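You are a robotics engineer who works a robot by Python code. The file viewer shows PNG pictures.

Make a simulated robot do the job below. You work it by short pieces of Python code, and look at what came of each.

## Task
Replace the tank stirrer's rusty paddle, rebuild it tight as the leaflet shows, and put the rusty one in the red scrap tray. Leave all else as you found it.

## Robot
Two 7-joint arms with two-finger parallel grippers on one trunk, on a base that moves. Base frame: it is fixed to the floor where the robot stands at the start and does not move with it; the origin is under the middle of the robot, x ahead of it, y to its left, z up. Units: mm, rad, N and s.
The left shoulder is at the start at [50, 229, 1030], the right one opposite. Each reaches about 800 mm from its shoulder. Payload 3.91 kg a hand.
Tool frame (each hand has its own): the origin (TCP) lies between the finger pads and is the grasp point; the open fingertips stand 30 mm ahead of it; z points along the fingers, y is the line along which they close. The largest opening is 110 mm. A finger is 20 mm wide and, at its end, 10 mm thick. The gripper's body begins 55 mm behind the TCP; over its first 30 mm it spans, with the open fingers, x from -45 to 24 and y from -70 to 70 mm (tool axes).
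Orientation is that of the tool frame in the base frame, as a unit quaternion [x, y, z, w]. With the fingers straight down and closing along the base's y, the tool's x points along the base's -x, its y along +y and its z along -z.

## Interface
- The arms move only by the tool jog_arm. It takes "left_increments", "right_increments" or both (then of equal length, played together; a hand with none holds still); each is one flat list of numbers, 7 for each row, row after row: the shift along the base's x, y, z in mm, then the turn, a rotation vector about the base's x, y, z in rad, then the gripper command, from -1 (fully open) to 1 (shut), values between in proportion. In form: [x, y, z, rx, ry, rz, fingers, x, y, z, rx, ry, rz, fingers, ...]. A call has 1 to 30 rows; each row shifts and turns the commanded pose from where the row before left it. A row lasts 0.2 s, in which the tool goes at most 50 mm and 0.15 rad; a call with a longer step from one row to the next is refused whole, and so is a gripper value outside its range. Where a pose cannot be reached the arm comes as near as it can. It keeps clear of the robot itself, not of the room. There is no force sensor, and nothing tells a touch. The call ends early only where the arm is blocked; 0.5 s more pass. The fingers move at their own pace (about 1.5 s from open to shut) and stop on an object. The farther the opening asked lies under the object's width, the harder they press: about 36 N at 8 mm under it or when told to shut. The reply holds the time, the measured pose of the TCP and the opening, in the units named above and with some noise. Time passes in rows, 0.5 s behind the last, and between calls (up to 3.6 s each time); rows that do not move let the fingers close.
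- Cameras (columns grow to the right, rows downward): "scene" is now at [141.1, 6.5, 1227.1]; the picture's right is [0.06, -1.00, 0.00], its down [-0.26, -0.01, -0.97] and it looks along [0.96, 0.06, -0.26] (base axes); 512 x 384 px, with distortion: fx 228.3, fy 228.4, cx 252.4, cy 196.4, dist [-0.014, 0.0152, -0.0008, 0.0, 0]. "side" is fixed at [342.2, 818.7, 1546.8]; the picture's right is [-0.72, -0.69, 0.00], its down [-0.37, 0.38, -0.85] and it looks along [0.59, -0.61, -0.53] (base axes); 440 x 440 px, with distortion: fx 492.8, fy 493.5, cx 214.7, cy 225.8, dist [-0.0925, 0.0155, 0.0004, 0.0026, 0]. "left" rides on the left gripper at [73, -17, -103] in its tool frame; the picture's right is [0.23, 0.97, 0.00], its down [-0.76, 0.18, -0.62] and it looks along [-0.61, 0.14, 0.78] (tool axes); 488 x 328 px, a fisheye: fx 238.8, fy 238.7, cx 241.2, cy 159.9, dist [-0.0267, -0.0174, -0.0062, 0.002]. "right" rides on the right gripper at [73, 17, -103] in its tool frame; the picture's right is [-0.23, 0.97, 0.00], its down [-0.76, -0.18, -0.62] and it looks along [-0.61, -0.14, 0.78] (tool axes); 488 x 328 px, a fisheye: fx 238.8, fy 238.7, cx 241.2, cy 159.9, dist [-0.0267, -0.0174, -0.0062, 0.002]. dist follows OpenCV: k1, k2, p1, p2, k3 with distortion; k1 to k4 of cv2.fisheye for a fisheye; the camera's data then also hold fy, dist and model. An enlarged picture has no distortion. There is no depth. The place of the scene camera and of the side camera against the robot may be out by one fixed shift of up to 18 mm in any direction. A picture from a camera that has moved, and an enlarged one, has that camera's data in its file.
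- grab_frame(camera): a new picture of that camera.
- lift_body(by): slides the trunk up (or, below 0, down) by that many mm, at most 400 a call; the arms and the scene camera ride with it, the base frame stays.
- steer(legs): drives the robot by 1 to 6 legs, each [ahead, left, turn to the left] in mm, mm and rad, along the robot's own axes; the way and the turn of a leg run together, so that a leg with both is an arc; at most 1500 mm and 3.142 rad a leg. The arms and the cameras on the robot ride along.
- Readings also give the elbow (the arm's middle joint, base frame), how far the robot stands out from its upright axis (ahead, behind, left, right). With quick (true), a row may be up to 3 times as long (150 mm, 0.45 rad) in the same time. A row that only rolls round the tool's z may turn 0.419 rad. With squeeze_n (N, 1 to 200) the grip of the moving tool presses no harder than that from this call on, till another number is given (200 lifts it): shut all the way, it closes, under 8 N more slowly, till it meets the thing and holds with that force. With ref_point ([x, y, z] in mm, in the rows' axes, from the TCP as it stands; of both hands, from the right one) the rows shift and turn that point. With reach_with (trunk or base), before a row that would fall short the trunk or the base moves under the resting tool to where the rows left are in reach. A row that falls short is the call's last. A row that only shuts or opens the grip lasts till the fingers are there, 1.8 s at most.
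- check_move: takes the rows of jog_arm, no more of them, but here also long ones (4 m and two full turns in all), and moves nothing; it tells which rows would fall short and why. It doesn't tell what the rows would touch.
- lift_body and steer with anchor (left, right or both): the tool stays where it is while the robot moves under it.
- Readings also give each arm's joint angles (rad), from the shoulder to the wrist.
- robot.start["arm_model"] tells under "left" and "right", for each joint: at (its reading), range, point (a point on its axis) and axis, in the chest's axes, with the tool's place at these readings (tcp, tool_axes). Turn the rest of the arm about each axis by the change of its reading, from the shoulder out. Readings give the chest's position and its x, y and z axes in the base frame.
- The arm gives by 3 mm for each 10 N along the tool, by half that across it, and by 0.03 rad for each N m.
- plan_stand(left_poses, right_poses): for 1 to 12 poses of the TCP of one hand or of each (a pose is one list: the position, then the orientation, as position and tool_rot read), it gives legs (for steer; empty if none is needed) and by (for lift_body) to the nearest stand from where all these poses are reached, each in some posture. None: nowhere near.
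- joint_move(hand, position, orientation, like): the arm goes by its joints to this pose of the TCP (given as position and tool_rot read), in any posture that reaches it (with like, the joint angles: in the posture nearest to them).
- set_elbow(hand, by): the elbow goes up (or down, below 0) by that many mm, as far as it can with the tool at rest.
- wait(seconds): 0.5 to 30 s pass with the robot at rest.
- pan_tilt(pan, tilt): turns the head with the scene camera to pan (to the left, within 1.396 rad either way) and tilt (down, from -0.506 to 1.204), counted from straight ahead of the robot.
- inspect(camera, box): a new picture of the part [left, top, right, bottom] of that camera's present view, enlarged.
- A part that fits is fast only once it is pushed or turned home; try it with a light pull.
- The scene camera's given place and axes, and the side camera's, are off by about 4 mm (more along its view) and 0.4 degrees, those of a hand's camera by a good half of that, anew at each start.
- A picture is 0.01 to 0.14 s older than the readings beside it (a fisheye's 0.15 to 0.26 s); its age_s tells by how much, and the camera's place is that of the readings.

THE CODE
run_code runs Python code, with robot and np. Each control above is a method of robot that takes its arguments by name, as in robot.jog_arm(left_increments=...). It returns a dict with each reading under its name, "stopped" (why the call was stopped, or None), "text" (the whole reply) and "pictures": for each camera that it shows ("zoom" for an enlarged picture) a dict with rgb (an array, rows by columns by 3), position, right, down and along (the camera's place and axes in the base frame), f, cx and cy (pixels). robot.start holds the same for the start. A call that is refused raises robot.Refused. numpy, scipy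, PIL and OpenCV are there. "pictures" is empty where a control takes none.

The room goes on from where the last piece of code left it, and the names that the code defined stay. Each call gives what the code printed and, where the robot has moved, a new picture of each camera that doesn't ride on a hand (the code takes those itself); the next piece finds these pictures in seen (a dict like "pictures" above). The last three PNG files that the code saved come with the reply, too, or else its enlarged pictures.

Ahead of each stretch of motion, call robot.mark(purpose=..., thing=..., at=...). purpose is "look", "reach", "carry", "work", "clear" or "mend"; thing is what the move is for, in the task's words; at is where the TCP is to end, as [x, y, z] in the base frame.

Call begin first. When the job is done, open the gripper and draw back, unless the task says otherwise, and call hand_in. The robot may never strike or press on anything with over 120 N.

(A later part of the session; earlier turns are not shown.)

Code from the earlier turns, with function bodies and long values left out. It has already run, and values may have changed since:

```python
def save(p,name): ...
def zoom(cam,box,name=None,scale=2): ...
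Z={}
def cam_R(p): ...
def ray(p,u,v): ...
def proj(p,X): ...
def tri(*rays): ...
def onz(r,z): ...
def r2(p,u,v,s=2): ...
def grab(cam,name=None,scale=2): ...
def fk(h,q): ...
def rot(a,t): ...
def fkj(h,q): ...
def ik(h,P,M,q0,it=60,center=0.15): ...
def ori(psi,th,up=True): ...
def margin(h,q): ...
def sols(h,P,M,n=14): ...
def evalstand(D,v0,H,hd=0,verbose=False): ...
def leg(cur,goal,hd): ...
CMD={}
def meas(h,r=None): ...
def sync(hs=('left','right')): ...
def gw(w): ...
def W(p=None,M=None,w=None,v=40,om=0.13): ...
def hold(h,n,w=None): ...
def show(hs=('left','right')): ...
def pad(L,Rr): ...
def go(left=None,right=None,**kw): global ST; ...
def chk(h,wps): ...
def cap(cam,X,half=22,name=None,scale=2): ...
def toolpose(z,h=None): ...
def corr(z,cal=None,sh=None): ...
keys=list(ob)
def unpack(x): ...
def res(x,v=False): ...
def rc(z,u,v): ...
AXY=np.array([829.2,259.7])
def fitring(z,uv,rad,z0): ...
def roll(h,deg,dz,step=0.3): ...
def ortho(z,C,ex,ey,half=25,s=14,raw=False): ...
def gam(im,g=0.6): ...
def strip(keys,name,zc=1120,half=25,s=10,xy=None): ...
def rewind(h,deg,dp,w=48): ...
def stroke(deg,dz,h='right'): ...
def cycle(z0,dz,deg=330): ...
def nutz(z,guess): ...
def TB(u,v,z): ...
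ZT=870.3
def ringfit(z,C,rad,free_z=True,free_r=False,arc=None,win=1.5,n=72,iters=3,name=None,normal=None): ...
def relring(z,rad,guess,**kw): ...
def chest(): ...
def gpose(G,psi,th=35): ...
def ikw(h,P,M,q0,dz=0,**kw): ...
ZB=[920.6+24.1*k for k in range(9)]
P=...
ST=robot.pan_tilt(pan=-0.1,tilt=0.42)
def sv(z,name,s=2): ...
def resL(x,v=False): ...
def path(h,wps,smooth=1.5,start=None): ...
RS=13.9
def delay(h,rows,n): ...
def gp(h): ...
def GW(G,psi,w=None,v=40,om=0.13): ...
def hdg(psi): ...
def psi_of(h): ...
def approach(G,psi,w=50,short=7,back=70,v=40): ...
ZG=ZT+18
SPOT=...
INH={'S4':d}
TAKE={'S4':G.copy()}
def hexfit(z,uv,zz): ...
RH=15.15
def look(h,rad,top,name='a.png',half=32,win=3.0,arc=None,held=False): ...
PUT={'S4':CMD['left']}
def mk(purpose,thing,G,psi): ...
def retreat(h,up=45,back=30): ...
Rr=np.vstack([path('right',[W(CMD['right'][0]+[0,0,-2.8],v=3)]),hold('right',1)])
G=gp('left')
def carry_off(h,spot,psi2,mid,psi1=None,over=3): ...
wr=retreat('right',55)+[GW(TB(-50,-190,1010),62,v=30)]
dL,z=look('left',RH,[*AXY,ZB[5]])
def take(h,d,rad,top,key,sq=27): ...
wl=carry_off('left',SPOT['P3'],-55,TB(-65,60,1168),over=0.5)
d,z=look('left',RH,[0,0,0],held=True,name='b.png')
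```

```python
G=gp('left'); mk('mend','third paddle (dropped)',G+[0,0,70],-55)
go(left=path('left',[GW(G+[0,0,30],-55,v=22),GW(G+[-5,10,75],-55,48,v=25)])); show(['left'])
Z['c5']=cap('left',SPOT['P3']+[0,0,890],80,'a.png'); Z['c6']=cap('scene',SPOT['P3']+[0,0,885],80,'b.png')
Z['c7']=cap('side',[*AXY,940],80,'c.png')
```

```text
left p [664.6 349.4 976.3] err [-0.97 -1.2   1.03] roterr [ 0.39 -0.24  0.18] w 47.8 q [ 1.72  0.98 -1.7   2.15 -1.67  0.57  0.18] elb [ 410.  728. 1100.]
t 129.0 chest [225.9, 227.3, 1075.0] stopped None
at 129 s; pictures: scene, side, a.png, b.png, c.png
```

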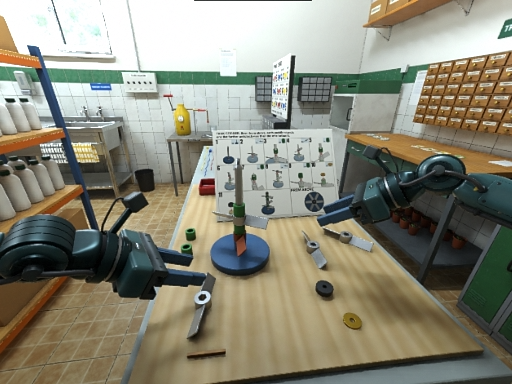

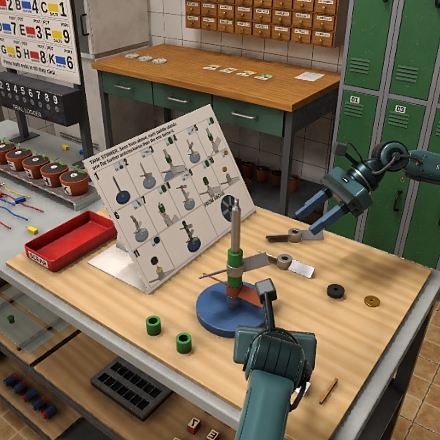

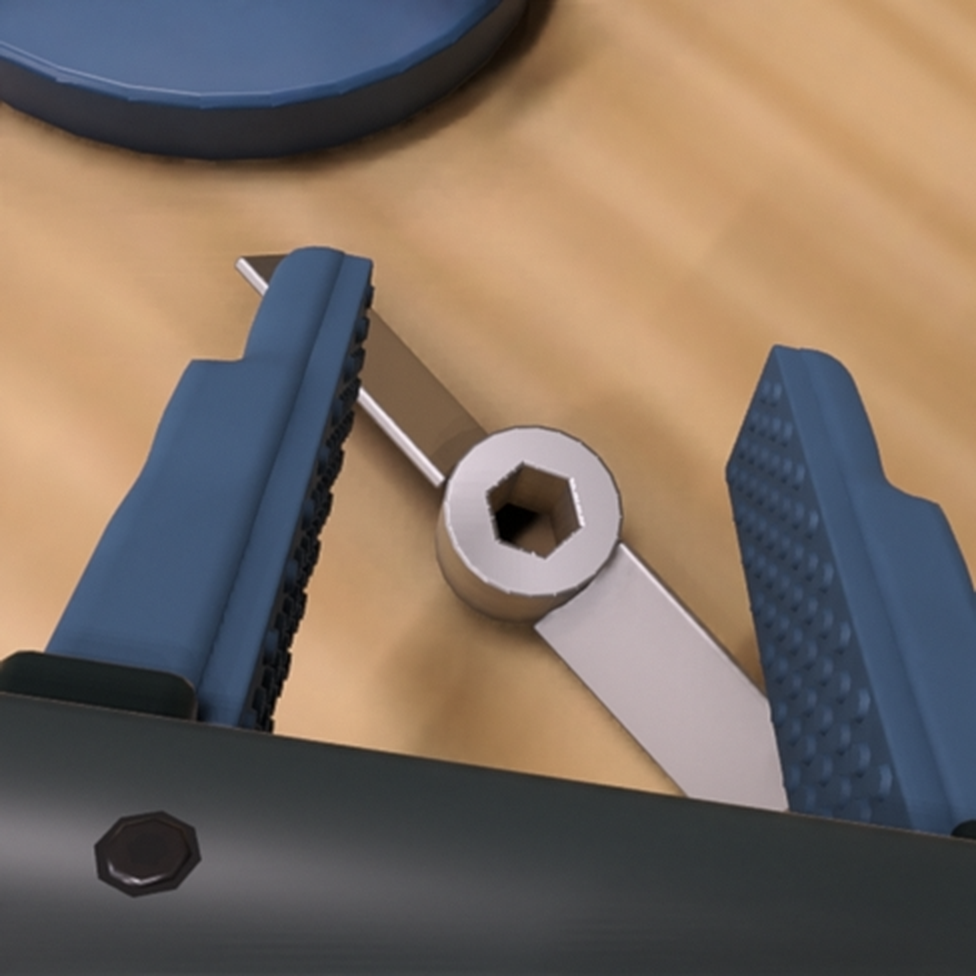

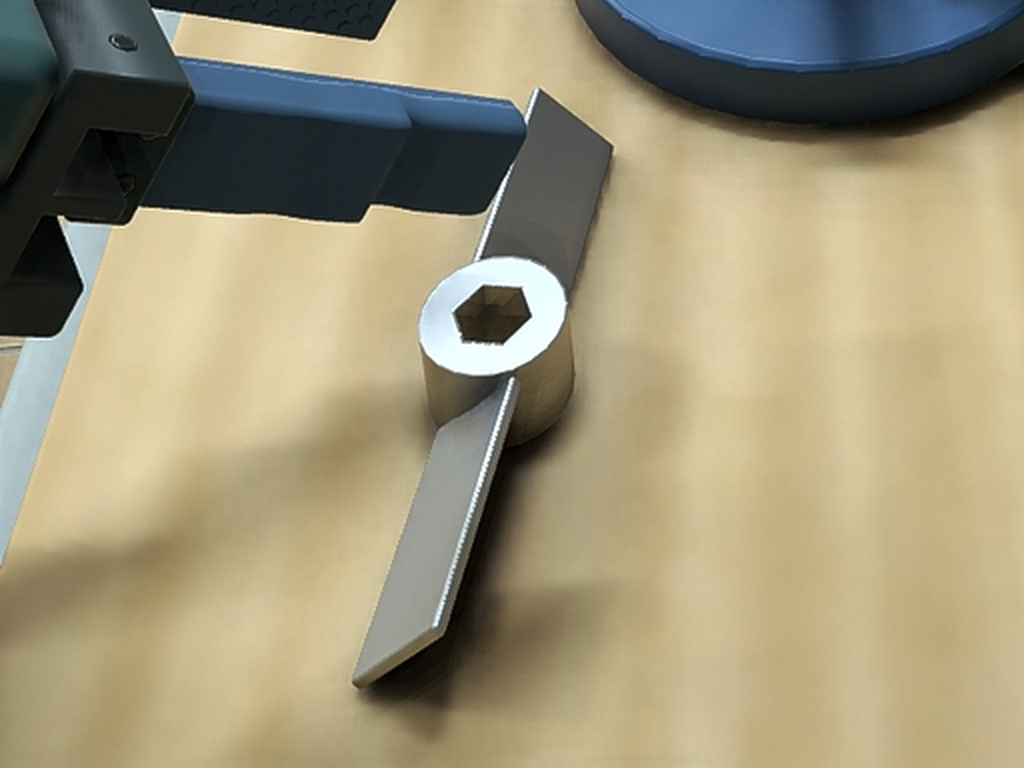

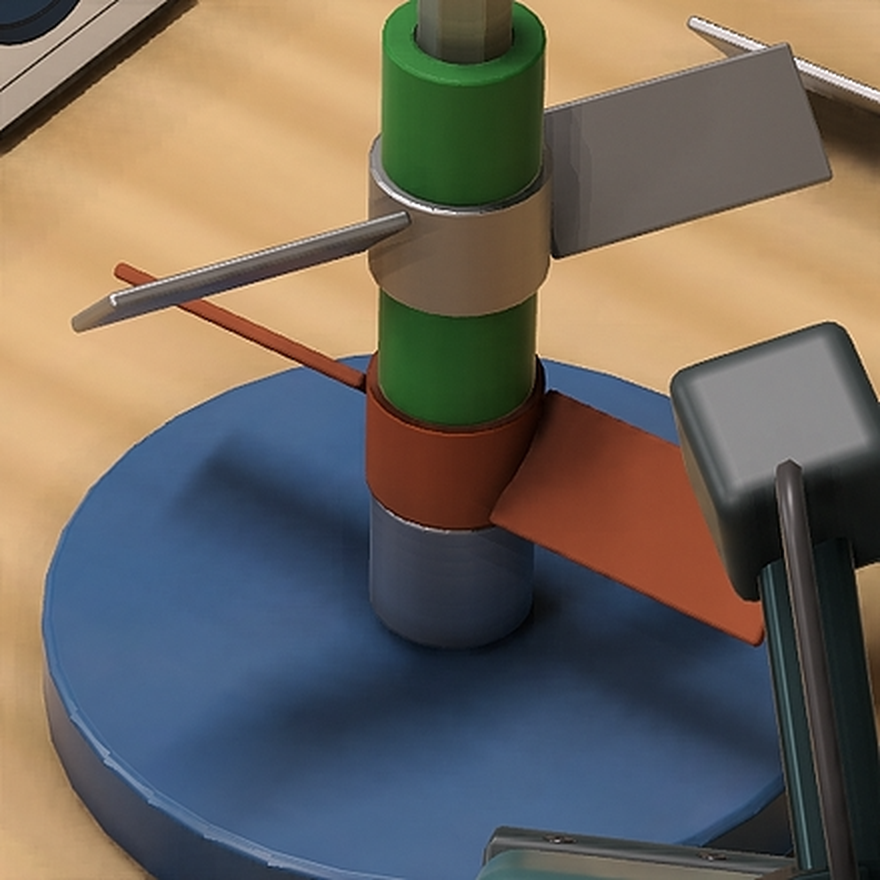

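```python
z=Z['c5']; c,rr,q=ringfit(z,onz(rc(z,532,510),895.5),15.1,free_z=False,free_r=True); print(c,rr,q)
a=onz(rc(z,241,262),893); b=onz(rc(z,440,480),893); print('heading',np.degrees(np.arctan2(*(a-b)[1::-1])))
z=Z['c6']; print(onz(rc(z,493,314),894.5)); a=onz(rc(z,513,380),892); b=onz(rc(z,440,630),892); print('heading',np.degrees(np.arctan2(*(a-b)[1::-1])))
P3C=c.copy()
z=Z['c7']
for k,(u,v) in dict(p2h=(785,45),p2l=(830,176),p1l=(757,642)).items(): print(k,proj(corr(z),P[keys.index(k)] if False else {'p2h':[809.24,192.67,988.69],'p2l':[792.79,199.77,971.67],'p1l':[759.57,261.12,923.74]}[k])[0]*2,(u,v))
q0=[1.3,0.5,-1.3,1.7,-1.7,1.0,0.0]
for h,G,psi in [('left',[*P3C[:2],888],22),('right',[*P3C[:2],888],22),('left',[*AXY,1160],-23),('left',[*AXY,1035],-23),('right',[*AXY,1160],-23),('right',[*AXY,1035],-23),('left',[*AXY,987],-83),('left',[*AXY,1160],-83),('right',[*AXY,987],97),('right',[*AXY,1160],97),('right',[*AXY,939],37),('right',[*AXY,1160],37),('right',[848,70,888],38),('right',SPOT['P4']+[0,0,888],77)]:
    q,e,pts=ikw(h,*gpose(G,psi),q0,it=90); print(h,np.round(G),psi,q,round(e,1),round(margin(h,q),2),pts[3].round(),pts[5].round())
```

```text
[676.7  325.35 895.5 ] 15.642550832474175 0.8611111111111112
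heading -3.939957552928744
[674.48 325.26 894.5 ]
heading -3.0680602543282234
p2h [794.99  52.37] (785, 45)
p2l [837.74 184.03] (830, 176)
p1l [753.45 643.65] (757, 642)
left [677. 325. 888.] 22 [ 1.9   0.13 -2.08  2.1  -2.26  1.64  2.34] 0.0 0.37 [ 543.  516. 1165.] [ 517.  261. 1008.]
right [677. 325. 888.] 22 [ 1.72  0.2  -1.93  2.09 -2.59  1.38  1.87] 0.0 0.27 [ 608.   -6. 1113.] [ 517.  261. 1008.]
left [ 829.  260. 1160.] -23 [ 1.98  0.33 -1.48  1.43 -1.82  1.08  0.74] 0.0 0.73 [ 515.  570. 1196.] [ 671.  327. 1280.]
left [ 829.  260. 1035.] -23 [ 1.76  0.39 -1.56  1.63 -2.12  0.97  0.95] 0.0 0.74 [ 528.  590. 1131.] [ 671.  327. 1155.]
right [ 829.  260. 1160.] -23 [ 2.23 -0.01 -1.86  1.16 -1.82  1.6   1.56] 0.0 0.39 [ 545.   54. 1259.] [ 671.  327. 1280.]
right [ 829.  260. 1035.] -23 [ 2.04  0.02 -1.94  1.37 -1.97  1.56  1.83] 0.0 0.43 [ 577.   46. 1209.] [ 671.  327. 1155.]
left [829. 260. 987.] -83 [ 1.5   0.29 -1.28  0.96 -1.    1.17 -1.01] 0.0 0.7 [ 543.  564. 1058.] [ 808.  430. 1107.]
left [ 829.  260. 1160.] -83 [ 1.86  0.14 -1.34  0.6  -0.81  1.42 -0.96] 0.0 0.54 [ 542.  515. 1168.] [ 808.  430. 1280.]
right [829. 260. 987.] 97 [ 1.5   0.42 -1.29  0.98 -0.92  1.26 -1.12] 0.0 0.74 [ 601.  -72. 1060.] [ 850.   89. 1107.]
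right [ 829.  260. 1160.] 97 [ 1.87  0.26 -1.38  0.62 -0.75  1.52 -1.04] 0.0 0.49 [ 595.  -24. 1167.] [ 850.   89. 1280.]
right [829. 260. 939.] 37 [ 1.43  0.6  -1.44  1.76 -2.33  0.89  0.83] 0.0 0.54 [ 581. -123. 1040.] [ 692.  156. 1059.]
right [ 829.  260. 1160.] 37 [ 1.93  0.51 -1.42  1.53 -1.77  1.08  0.61] 0.0 0.91 [ 574. -100. 1177.] [ 692.  156. 1280.]
right [848  70 888] 38 [ 1.11  1.04 -1.18  1.76 -1.96  0.65  0.2 ] 0.0 0.75 [ 486. -234. 1004.] [ 712.  -36. 1008.]
right [895. -34. 888.] 77 [ 1.34  0.72 -1.22  0.56 -0.87  1.43 -1.52] 0.0 0.53 [ 559. -159. 1026.] [ 856. -202. 1008.]
at 129 s; pictures: none, as the robot has not moved
```

```python
mk('reach','third spacer',[*AXY,ZB[3]+18],-55)
G=gp('left')
wl=[GW(G+[40,5,60],-55,48,v=35)]+approach([*AXY,ZB[3]+18]+np.array([0,0,0]),-55,w=48,short=4)
chk('left',wl)
go(left=path('left',wl)); show(['left'])
dL,z=look('left',RS,[*AXY,ZB[4]])
```

```text
every row is in reach
left p [ 818.6  274.8 1024.7] err [ 0.68 -1.    0.03] roterr [ 0.39 -0.12  0.02] w 47.8 q [ 1.7   0.48 -1.58  1.44 -1.35  0.68 -0.15] elb [ 517.  613. 1112.]
t 131.4 chest [226.3, 228.6, 1077.5] stopped None
left offset [ 1.82 -2.86 -2.88] ahead 3.38 left -0.18 r 13.77 inl 0.72 top [ 830.26  259.77 1017.  ] tool-cmd [1.02 0.11 0.75]
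at 131 s; pictures: scene, side, a.png
```

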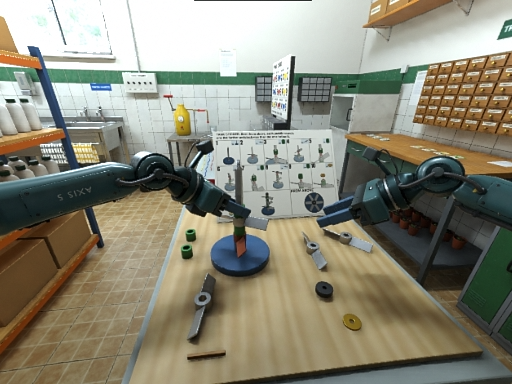

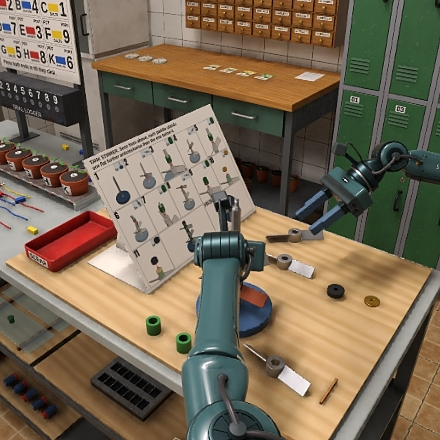

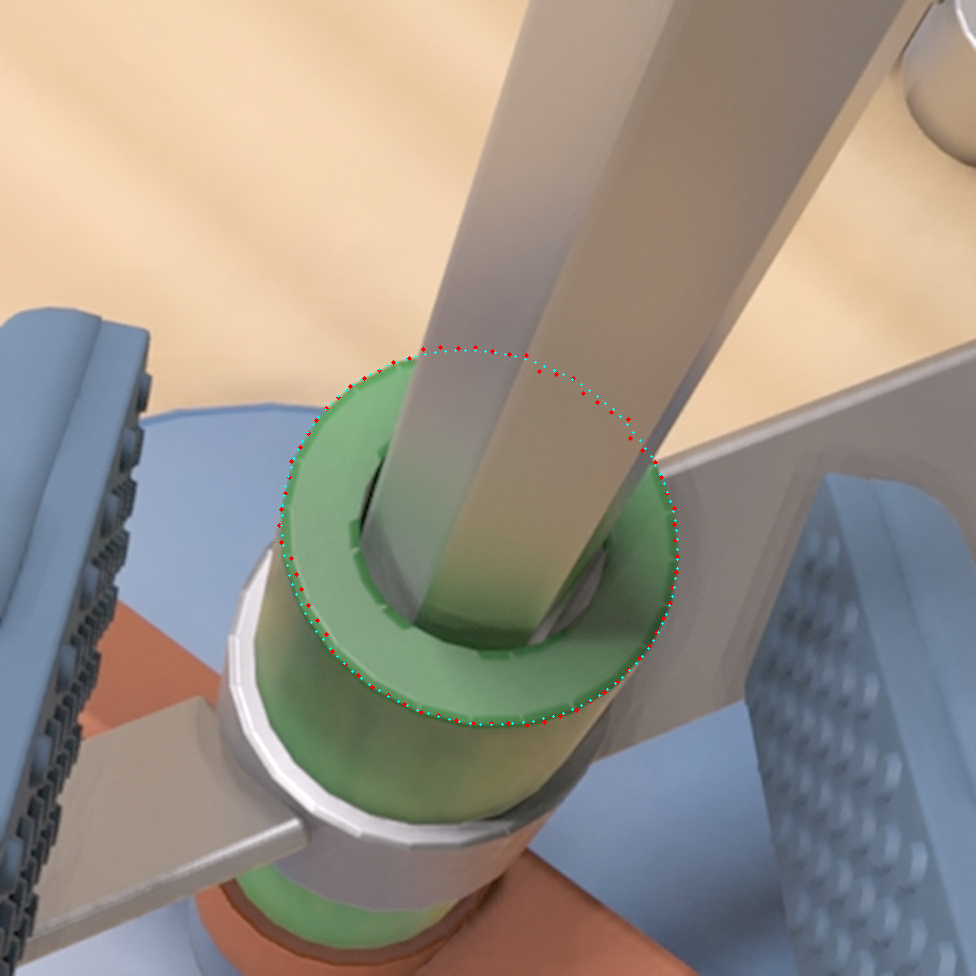

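```python
def carry_off(h,spot,psi2,mid,psi1=None,vs=22):
    G=gp(h); psi=psi_of(h); psi1=psi if psi1 is None else psi1
    return [GW(G+[0,0,10],psi1,v=8),GW([*G[:2],1150],psi1,v=vs),GW([*G[:2],1172],psi1,v=vs),GW(mid,(2*psi1+psi2)/3,v=32),GW(spot+[0,0,1050],psi2,v=38),GW(spot+[0,0,ZG+60],psi2,v=36),GW(spot+[0,0,ZG+29],psi2,v=18)]
def setdown(h,z): G=gp(h); return np.vstack([path(h,[GW([*G[:2],z+6],psi_of(h),v=14),GW([*G[:2],z],psi_of(h),v=5)]),hold(h,1)])
take('left',dL,RS,[*AXY,ZB[4]],'S2',sq=25)
mk('carry','third spacer',SPOT['S2']+[0,0,ZG],-55)
wl=carry_off('left',SPOT['S2'],-55,TB(-30,70,1168))
wr=approach([*AXY,ZB[2]+18],96.5,w=50,short=4)
chk('left',wl); chk('right',wr)
L=path('left',wl); Rr=path('right',wr); print(len(L),len(Rr))
go(left=L,right=delay('right',Rr,max(len(L)-len(Rr),13))); show()
assert ST['left_width']>20
dR,z=look('right',RH,[*AXY,ZB[3]])
d,z=look('left',RS,[0,0,0],held=True,name='b.png')
for G,psi in [(TB(-175,-290,888),70),(TB(-175,-290,888),85),(TB(-150,-290,888),80),(TB(-120,-290,888),80),(TB(-190,-60,888),75),(TB(-170,-70,888),60),(TB(-120,-90,888),60)]:
    q,e,pts=ikw('right',*gpose(G,psi),ST['right_joint angles'],it=60,center=0.03); print(np.round(G),psi,q,round(e,1),round(margin('right',q),2),pts[3].round())
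```

```text
left offset [ 0.5  -0.46 -0.44] ahead 0.67 left 0.13 r 13.80 inl 0.74 top [ 830.27  260.57 1017.  ] tool-cmd [0.51 1.39 1.17]
width 25.2
left offset [ 0.45 -0.92 -0.  ] ahead 1.01 left -0.17 r 13.95 inl 0.38 top [ 830.21  260.32 1017.34] tool-cmd [0.51 1.59 1.07]
every row is in reach
every row is in reach
21 10
left p [744.7 399.3 929.1] err [ 0.75 -0.59  0.33] roterr [ 0.39 -0.24  0.18] w 25.4 q [ 1.48  0.93 -1.59  1.8  -1.36  0.57 -0.36] elb [ 424.  716. 1061.]
right p [831.7 238.6 997.5] err [ 0.27 -1.57 -3.07] roterr [-0.12  0.5   0.07] w 50.2 q [ 1.48  0.43 -1.27  0.98 -0.94  1.27 -1.11] elb [ 599.  -75. 1061.]
t 138.4 chest [225.9, 228.5, 1079.7] stopped None
right offset [-1.66  4.76  0.73] ahead 4.93 left 1.08 r 15.18 inl 0.64 top [829.3  260.14 992.9 ] tool-cmd [ 1.51 -1.03 -2.9 ]
left offset [ 0.25 -0.36  0.  ] ahead 0.44 left -0.00 r 13.88 inl 0.78 top [754.4  386.68 924.85] tool-cmd [0.68 0.42 1.62]
[690. -49. 888.] 70 [ 1.02  1.57 -1.25  1.84 -0.68  0.85 -1.31] 0.0 0.68 [ 352. -300. 1076.]
[690. -49. 888.] 85 [ 1.03  1.44 -1.19  1.65 -0.68  1.16 -1.47] 0.0 0.85 [ 387. -291. 1056.]
[715. -46. 888.] 80 [ 1.04  1.4  -1.19  1.62 -0.71  1.1  -1.4 ] 0.0 0.9 [ 397. -288. 1051.]
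[745. -43. 888.] 80 [ 1.08  1.3  -1.19  1.5  -0.75  1.14 -1.38] 0.0 0.86 [ 423. -276. 1040.]
[648. 177. 888.] 75 [ 1.26  1.16 -1.48  2.2  -1.54  0.55 -0.3 ] 0.0 0.31 [ 464. -254. 1038.]
[669. 170. 888.] 60 [ 1.28  1.16 -1.52  2.28 -2.09  0.55  0.36] 0.0 0.24 [ 465. -254. 1040.]
[721. 156. 888.] 60 [ 1.33  1.12 -1.54  2.09 -1.81  0.5   0.07] 0.0 0.43 [ 477. -247. 1045.]
at 138 s; pictures: scene, side, a.png, b.png
```

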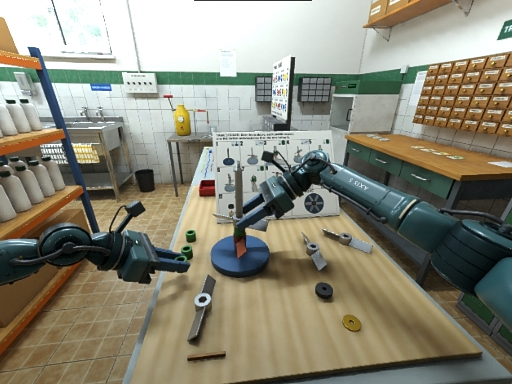

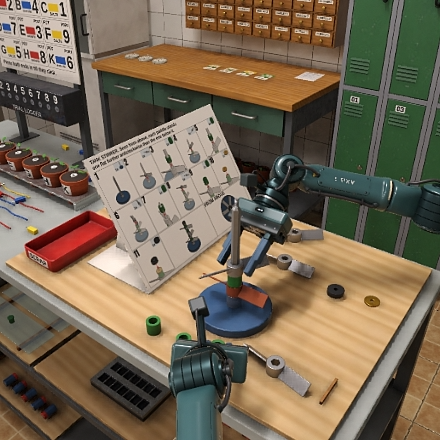

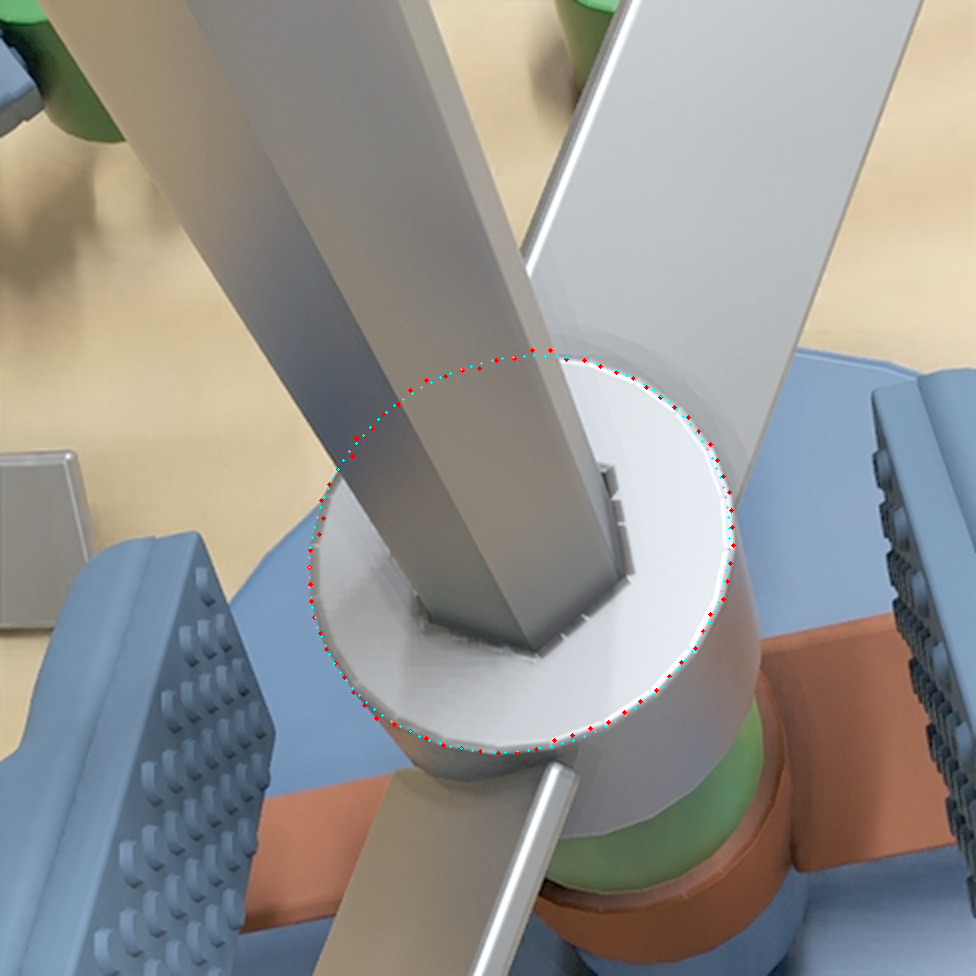

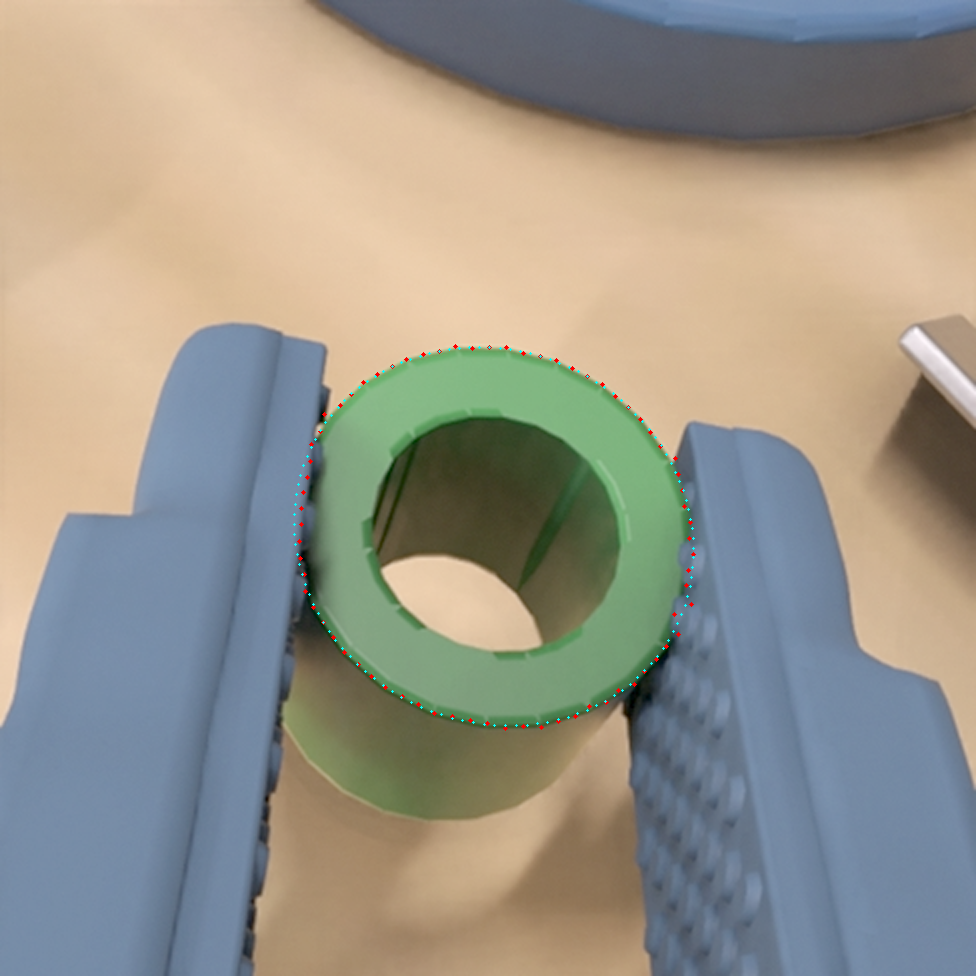

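```python
go(left=setdown('left',ZG+0.3),right=path('right',[W(CMD['right'][0]+dR,v=5)])); show()
PUT['S2']=CMD['left']
dR,z=look('right',RH,[*AXY,ZB[3]],name=None)
assert np.abs(dR[:2]).max()<2.6
robot.mark(purpose='carry',thing='second paddle',at=list(gpose(TB(-150,-290,ZG),80)[0]))
go(left=hold('left',1,48),right=hold('right',1,0),squeeze_n=30); print(ST['left_width'],ST['right_width'])
d,z=look('left',RS,SPOT['S2']+[0,0,ZT+25.5],name='b.png')
d,z=look('right',RH,[0,0,0],held=True); INH['P2']=d; TAKE['P2']=gp('right')
Z['c8']=cap('side',[*AXY,985],40,'c.png')
```

```text
left p [743.1 399.1 903.5] err [-0.85 -0.79  3.43] roterr [ 0.25 -0.28  0.16] w 25.4 q [ 1.42  0.92 -1.6   1.79 -1.38  0.52 -0.39] elb [ 425.  718. 1052.]
right p [829.9 245.2 999. ] err [ 0.14  0.27 -2.29] roterr [-0.04  0.44  0.03] w 50.2 q [ 1.48  0.43 -1.27  0.99 -0.95  1.26 -1.1 ] elb [ 600.  -73. 1061.]
t 139.9 chest [225.6, 228.5, 1079.7] stopped None
right offset [ 0.74 -1.07 -0.99] ahead -1.15 left -0.60 r 15.54 inl 0.64 top [828.39 258.87 992.9 ] tool-cmd [-0.14 -1.26 -1.94]
48.3 28.7
left offset [ 0.61 -1.31 -0.04] ahead 1.42 left -0.27 r 14.15 inl 0.96 top [752.22 385.68 895.8 ] tool-cmd [-1.85  0.42  1.25]
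right offset [ 0.44 -1.07 -0.  ] ahead -1.11 left -0.31 r 15.17 inl 0.64 top [828.58 258.7  993.76] tool-cmd [ 0.31 -1.43 -2.06]
at 141 s; pictures: scene, side, b.png, a.png, c.png
```

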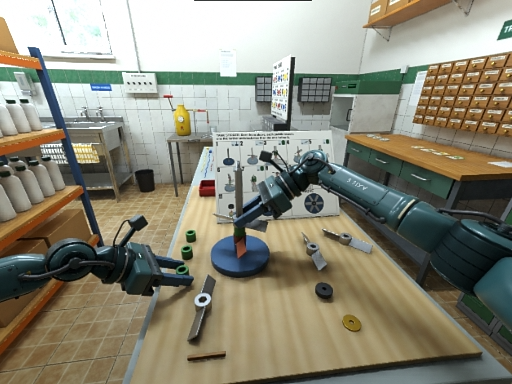

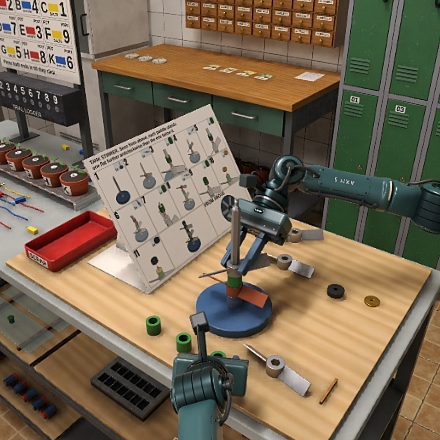

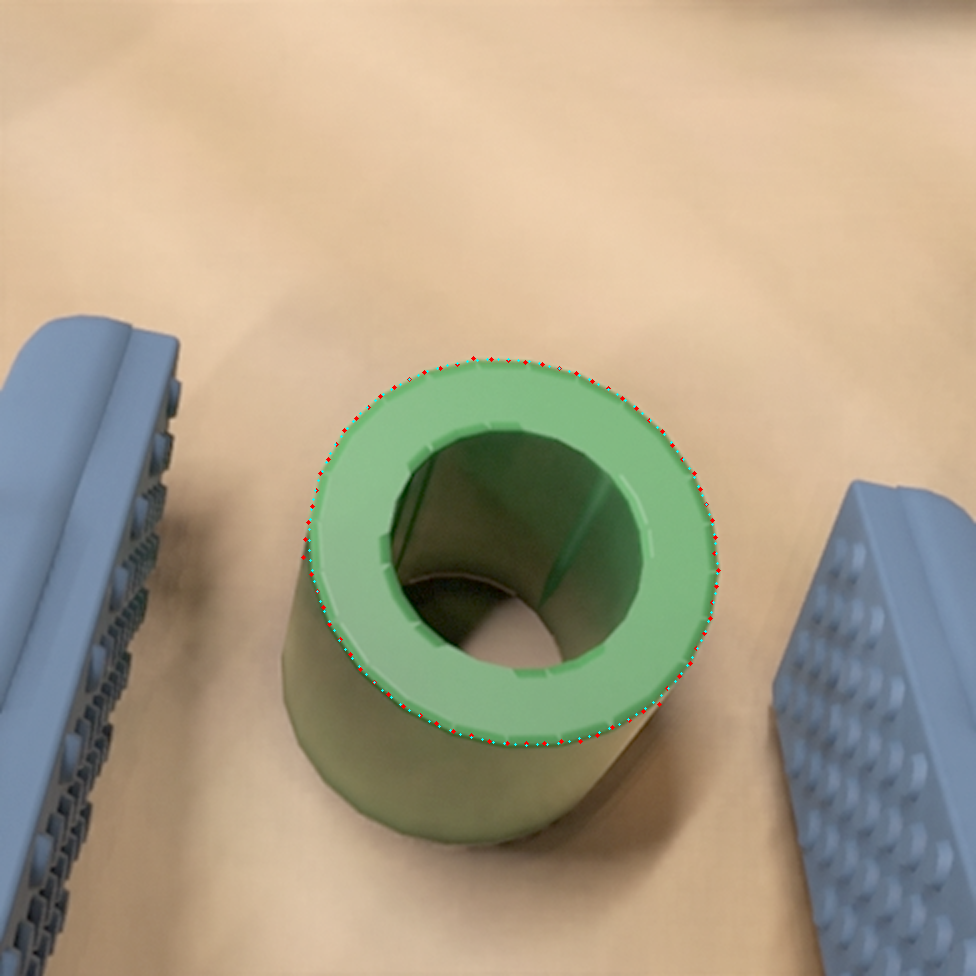

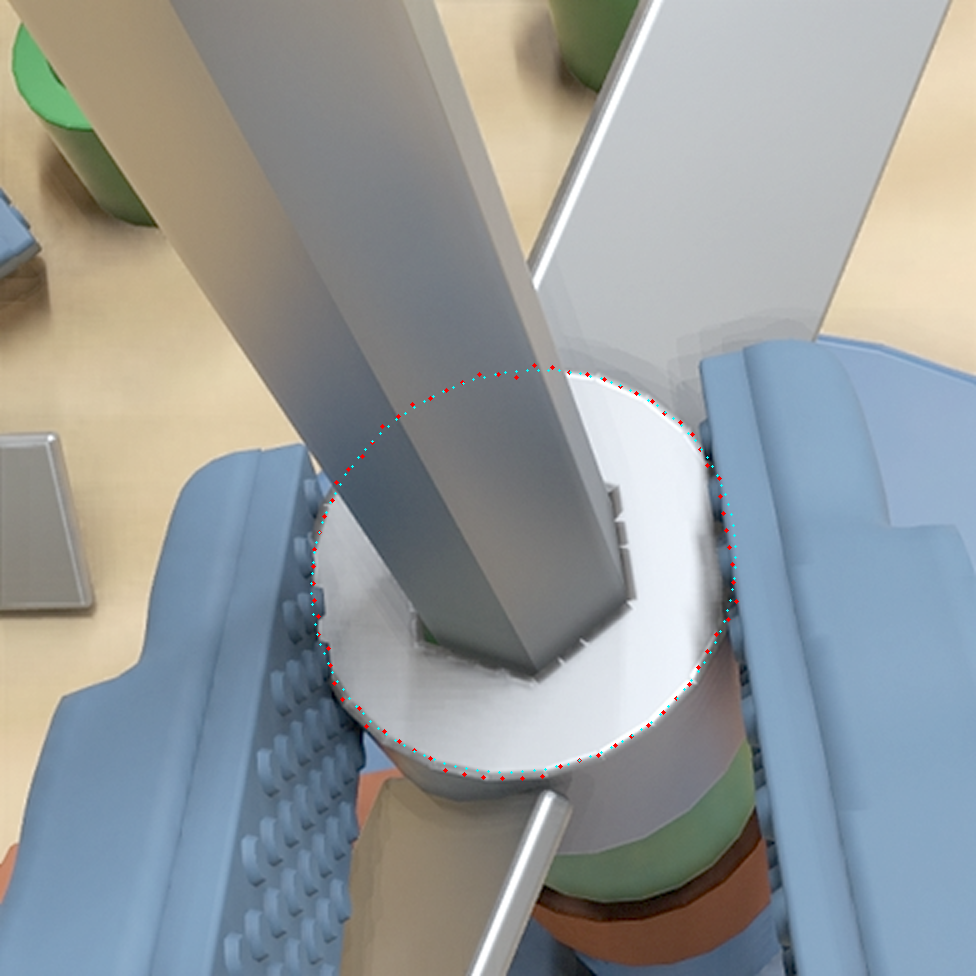

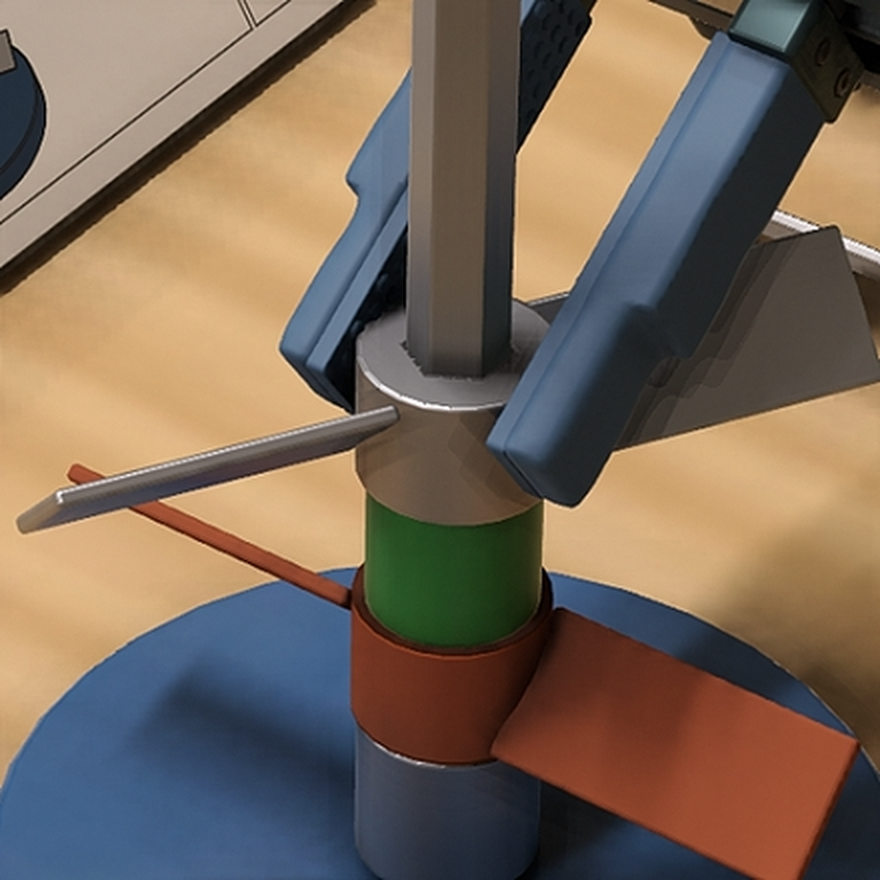

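```python
SPOT['P2']=TB(-150,-290,0)
wr=carry_off('right',SPOT['P2'],80,TB(-45,-110,1165),psi1=97)
wl=retreat('left',50)+[GW(TB(-50,125,1005),-55,v=30)]
chk('right',wr)
Rr=path('right',wr); L1=path('left',wl)
Gw=TB(-50,125,1005); L2=path('left',approach([*AXY,ZB[1]+18],-55,w=48,short=4),start=gpose(Gw,-55))
n0=16; L=np.vstack([L1,hold('left',max(0,n0-len(L1))),L2]); print(len(Rr),len(L1),len(L))
cum=CMD['right'][0]+np.cumsum(Rr[:,:3],0); print(cum[n0-1])
go(right=Rr,left=L); show()
assert ST['right_width']>24
dL,z=look('left',RS,[*AXY,ZB[2]])
d,z=look('right',RH,[0,0,0],held=True,name='b.png')
```

```text
every row is in reach
26 7 24
[ 772.41   71.23 1141.89]
left p [816.3 275.4 977.4] err [-1.62 -0.4   0.93] roterr [ 0.34 -0.33  0.2 ] w 48.3 q [ 1.62  0.49 -1.61  1.47 -1.41  0.6  -0.15] elb [ 521.  618. 1091.]
right p [712.9 -63.3 924.6] err [ 0.44 -0.88 -4.17] roterr [-0.22  0.15 -0.09] w 28.7 q [ 1.19  1.42 -1.27  1.63 -0.71  1.13 -1.34] elb [ 395. -286. 1058.]
t 146.7 chest [225.9, 227.6, 1077.1] stopped None
left offset [ 3.02 -2.82 -4.76] ahead 4.05 left 0.81 r 14.02 inl 0.64 top [829.94 261.15 968.8 ] tool-cmd [-0.56  1.47  2.58]
right offset [ 0.08 -0.99 -0.  ] ahead -0.96 left -0.25 r 15.15 inl 0.68 top [717.23 -49.09 920.85] tool-cmd [ 1.91 -1.8  -2.41]
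at 147 s; pictures: scene, side, a.png, b.png
```

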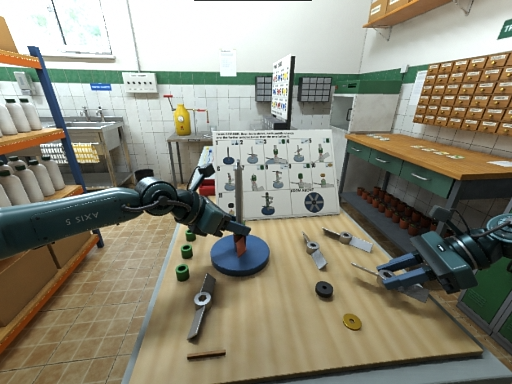

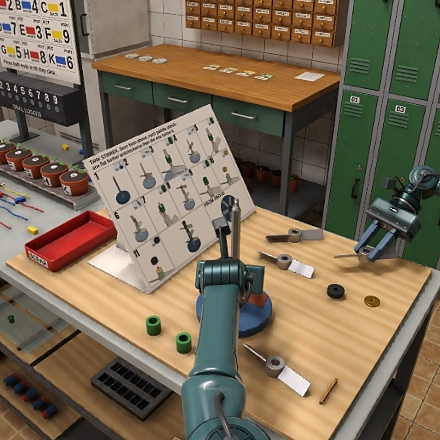

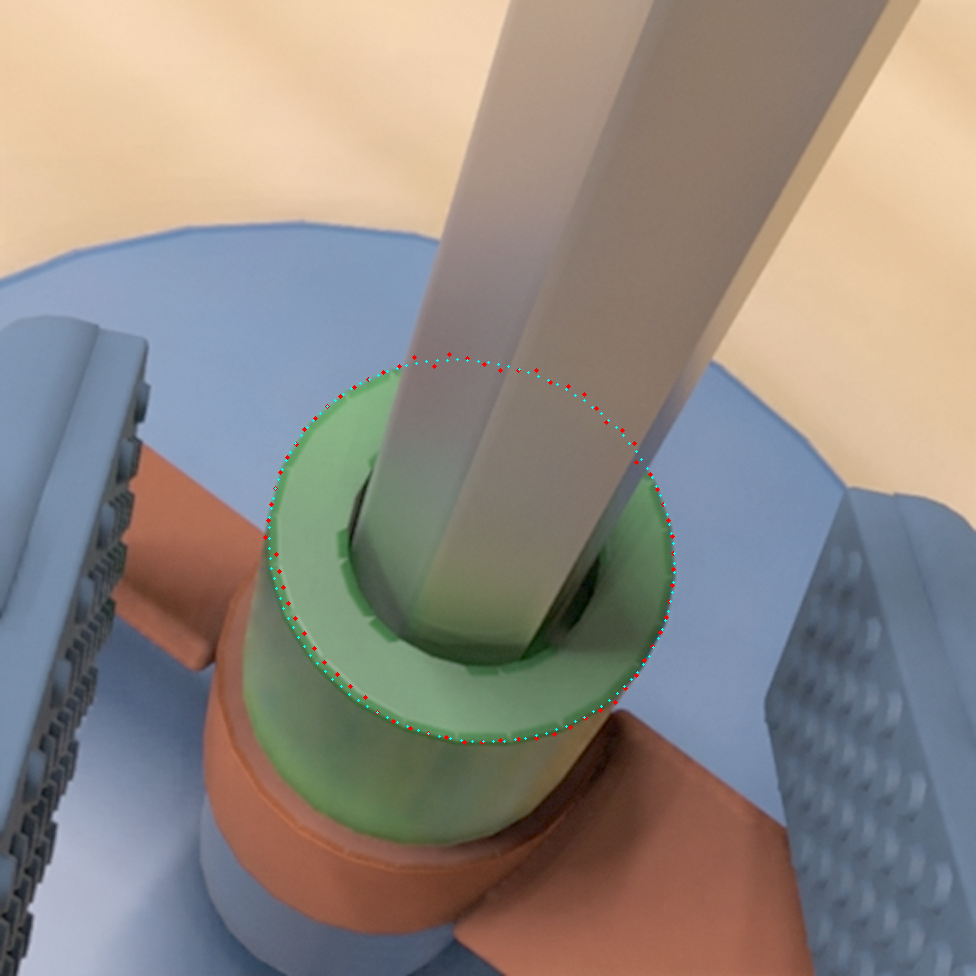

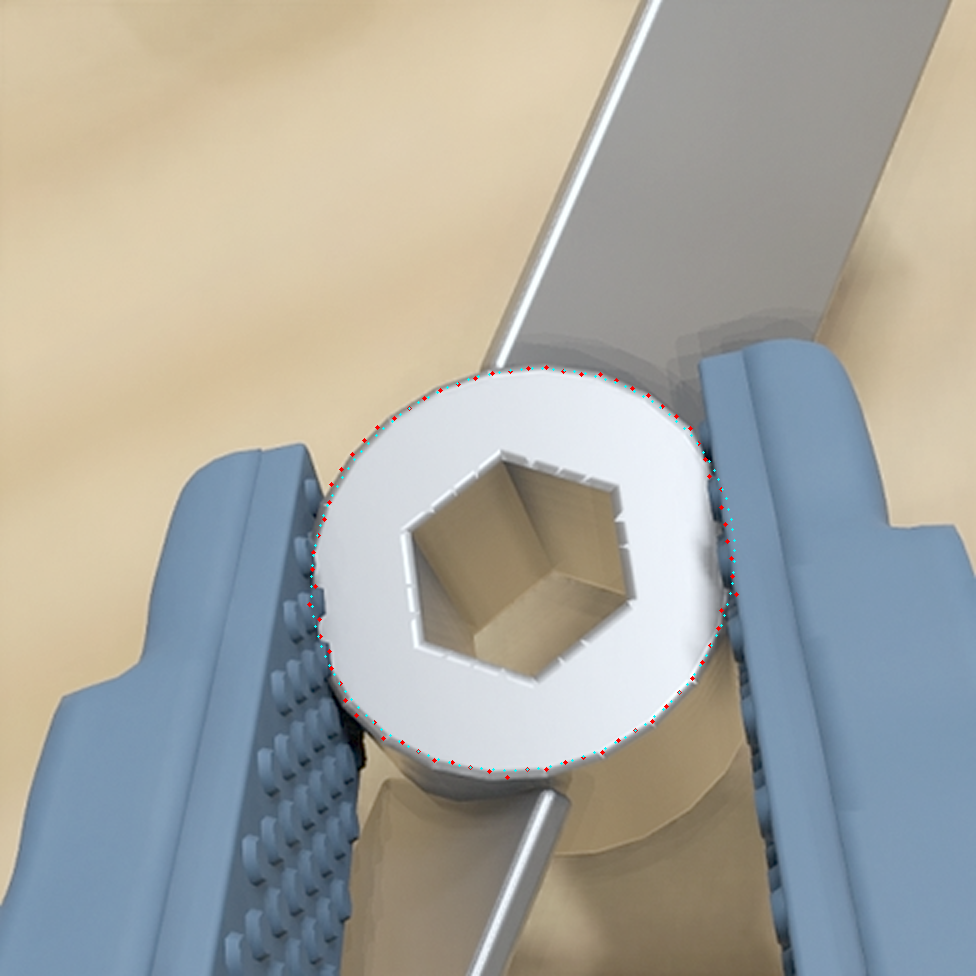

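```python
go(right=setdown('right',ZG+2),left=path('left',[W(CMD['left'][0]+dL+[0,0,0.5],v=5)])); show()
PUT['P2']=CMD['right']
dL,z=look('left',RS,[*AXY,ZB[2]],name=None)
assert np.abs(dL[:2]).max()<2.6
mk('carry','bottom spacer',TB(-20,130,1165),-55)
go(left=hold('left',1,0),right=hold('right',1,50),squeeze_n=25); print(ST['left_width'],ST['right_width'])
d,z=look('right',RH,SPOT['P2']+[0,0,ZT+24],name='c.png')
d,z=look('left',RS,[0,0,0],held=True,name=None); INH['S1']=d; G=gp('left'); TAKE['S1']=G.copy()
wl=[GW(G+[0,0,10],-55,v=8),GW([*G[:2],1150],-55,v=24),GW([*G[:2],1172],-55,v=24),GW(TB(15,150,1168),-55,v=32)]
Gw=TB(-110,-170,1000)
wr1=retreat('right',55)+[GW(Gw,55,v=26)]
wr2=approach([*AXY,ZB[0]+18+2],36.5,w=50,short=4)
chk('left',wl); chk('right',wr1+wr2)
L=path('left',wl); R1=path('right',wr1); R2=path('right',wr2,start=gpose(Gw,55))
n0=len(L)-3; print(len(L),len(R1),len(R2))
go(left=L,right=np.vstack([R1,hold('right',max(0,n0-len(R1))),R2]) if n0>len(R1) else np.vstack([R1,R2])); show()
dR,z=look('right',RH,[*AXY,ZB[1]])
d,z=look('left',RS,[0,0,0],held=True,name=None)
Z['c9']=cap('side',[*AXY,940],60,'b.png')
```

```text
left p [820.8 270.8 973.8] err [-0.15 -2.18  1.6 ] roterr [ 0.34 -0.33  0.2 ] w 48.3 q [ 1.61  0.47 -1.61  1.44 -1.41  0.59 -0.16] elb [ 520.  613. 1088.]
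right p [713.1 -61.5 900.8] err [ 0.64  0.92 -0.97] roterr [ 0.15  0.26 -0.01] w 28.7 q [ 1.18  1.41 -1.34  1.62 -0.68  1.09 -1.41] elb [ 398. -291. 1055.]
t 148.0 chest [225.5, 229.5, 1078.7] stopped None
left offset [-1.4   0.32 -0.45] ahead -1.08 left -0.95 r 13.95 inl 0.68 top [830.34 259.67 968.8 ] tool-cmd [ 1.28 -0.29  2.5 ]
25.3 49.8
right offset [-0.87 -0.88  1.68] ahead -1.01 left 0.71 r 15.21 inl 0.94 top [715.69 -47.67 894.3 ] tool-cmd [ 1.37 -0.53 -3.68]
left offset [-0.88  1.13 -0.  ] ahead -1.43 left -0.06 r 13.71 inl 0.60 top [829.27 260.48 968.36] tool-cmd [-0.26 -0.32  1.68]
every row is in reach
every row is in reach
16 12 10
left p [ 817.2  424.6 1182.1] err [0.61 0.77 2.63] roterr [ 0.25 -0.05  0.06] w 25.3 q [ 1.87  0.63 -1.34  1.17 -1.07  1.17 -0.47] elb [ 478.  655. 1157.]
right p [812.7 248.3 952.2] err [-0.7   0.29 -2.17] roterr [ 0.15  0.3  -0.13] w 49.8 q [ 1.44  0.6  -1.45  1.77 -2.34  0.9   0.86] elb [ 580. -125. 1045.]
t 154.3 chest [226.0, 229.2, 1076.6] stopped None
right offset [ 3.55  2.29 -1.32] ahead 4.22 left -0.28 r 15.52 inl 0.81 top [830.65 259.76 944.7 ] tool-cmd [ 0.57 -0.29 -2.84]
left offset [-1.14  1.36 -0.  ] ahead -1.77 left -0.15 r 14.00 inl 0.69 top [ 826.97  414.99 1177.54] tool-cmd [2.04 3.11 3.6 ]
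at 154 s; pictures: scene, side, c.png, a.png, b.png
```

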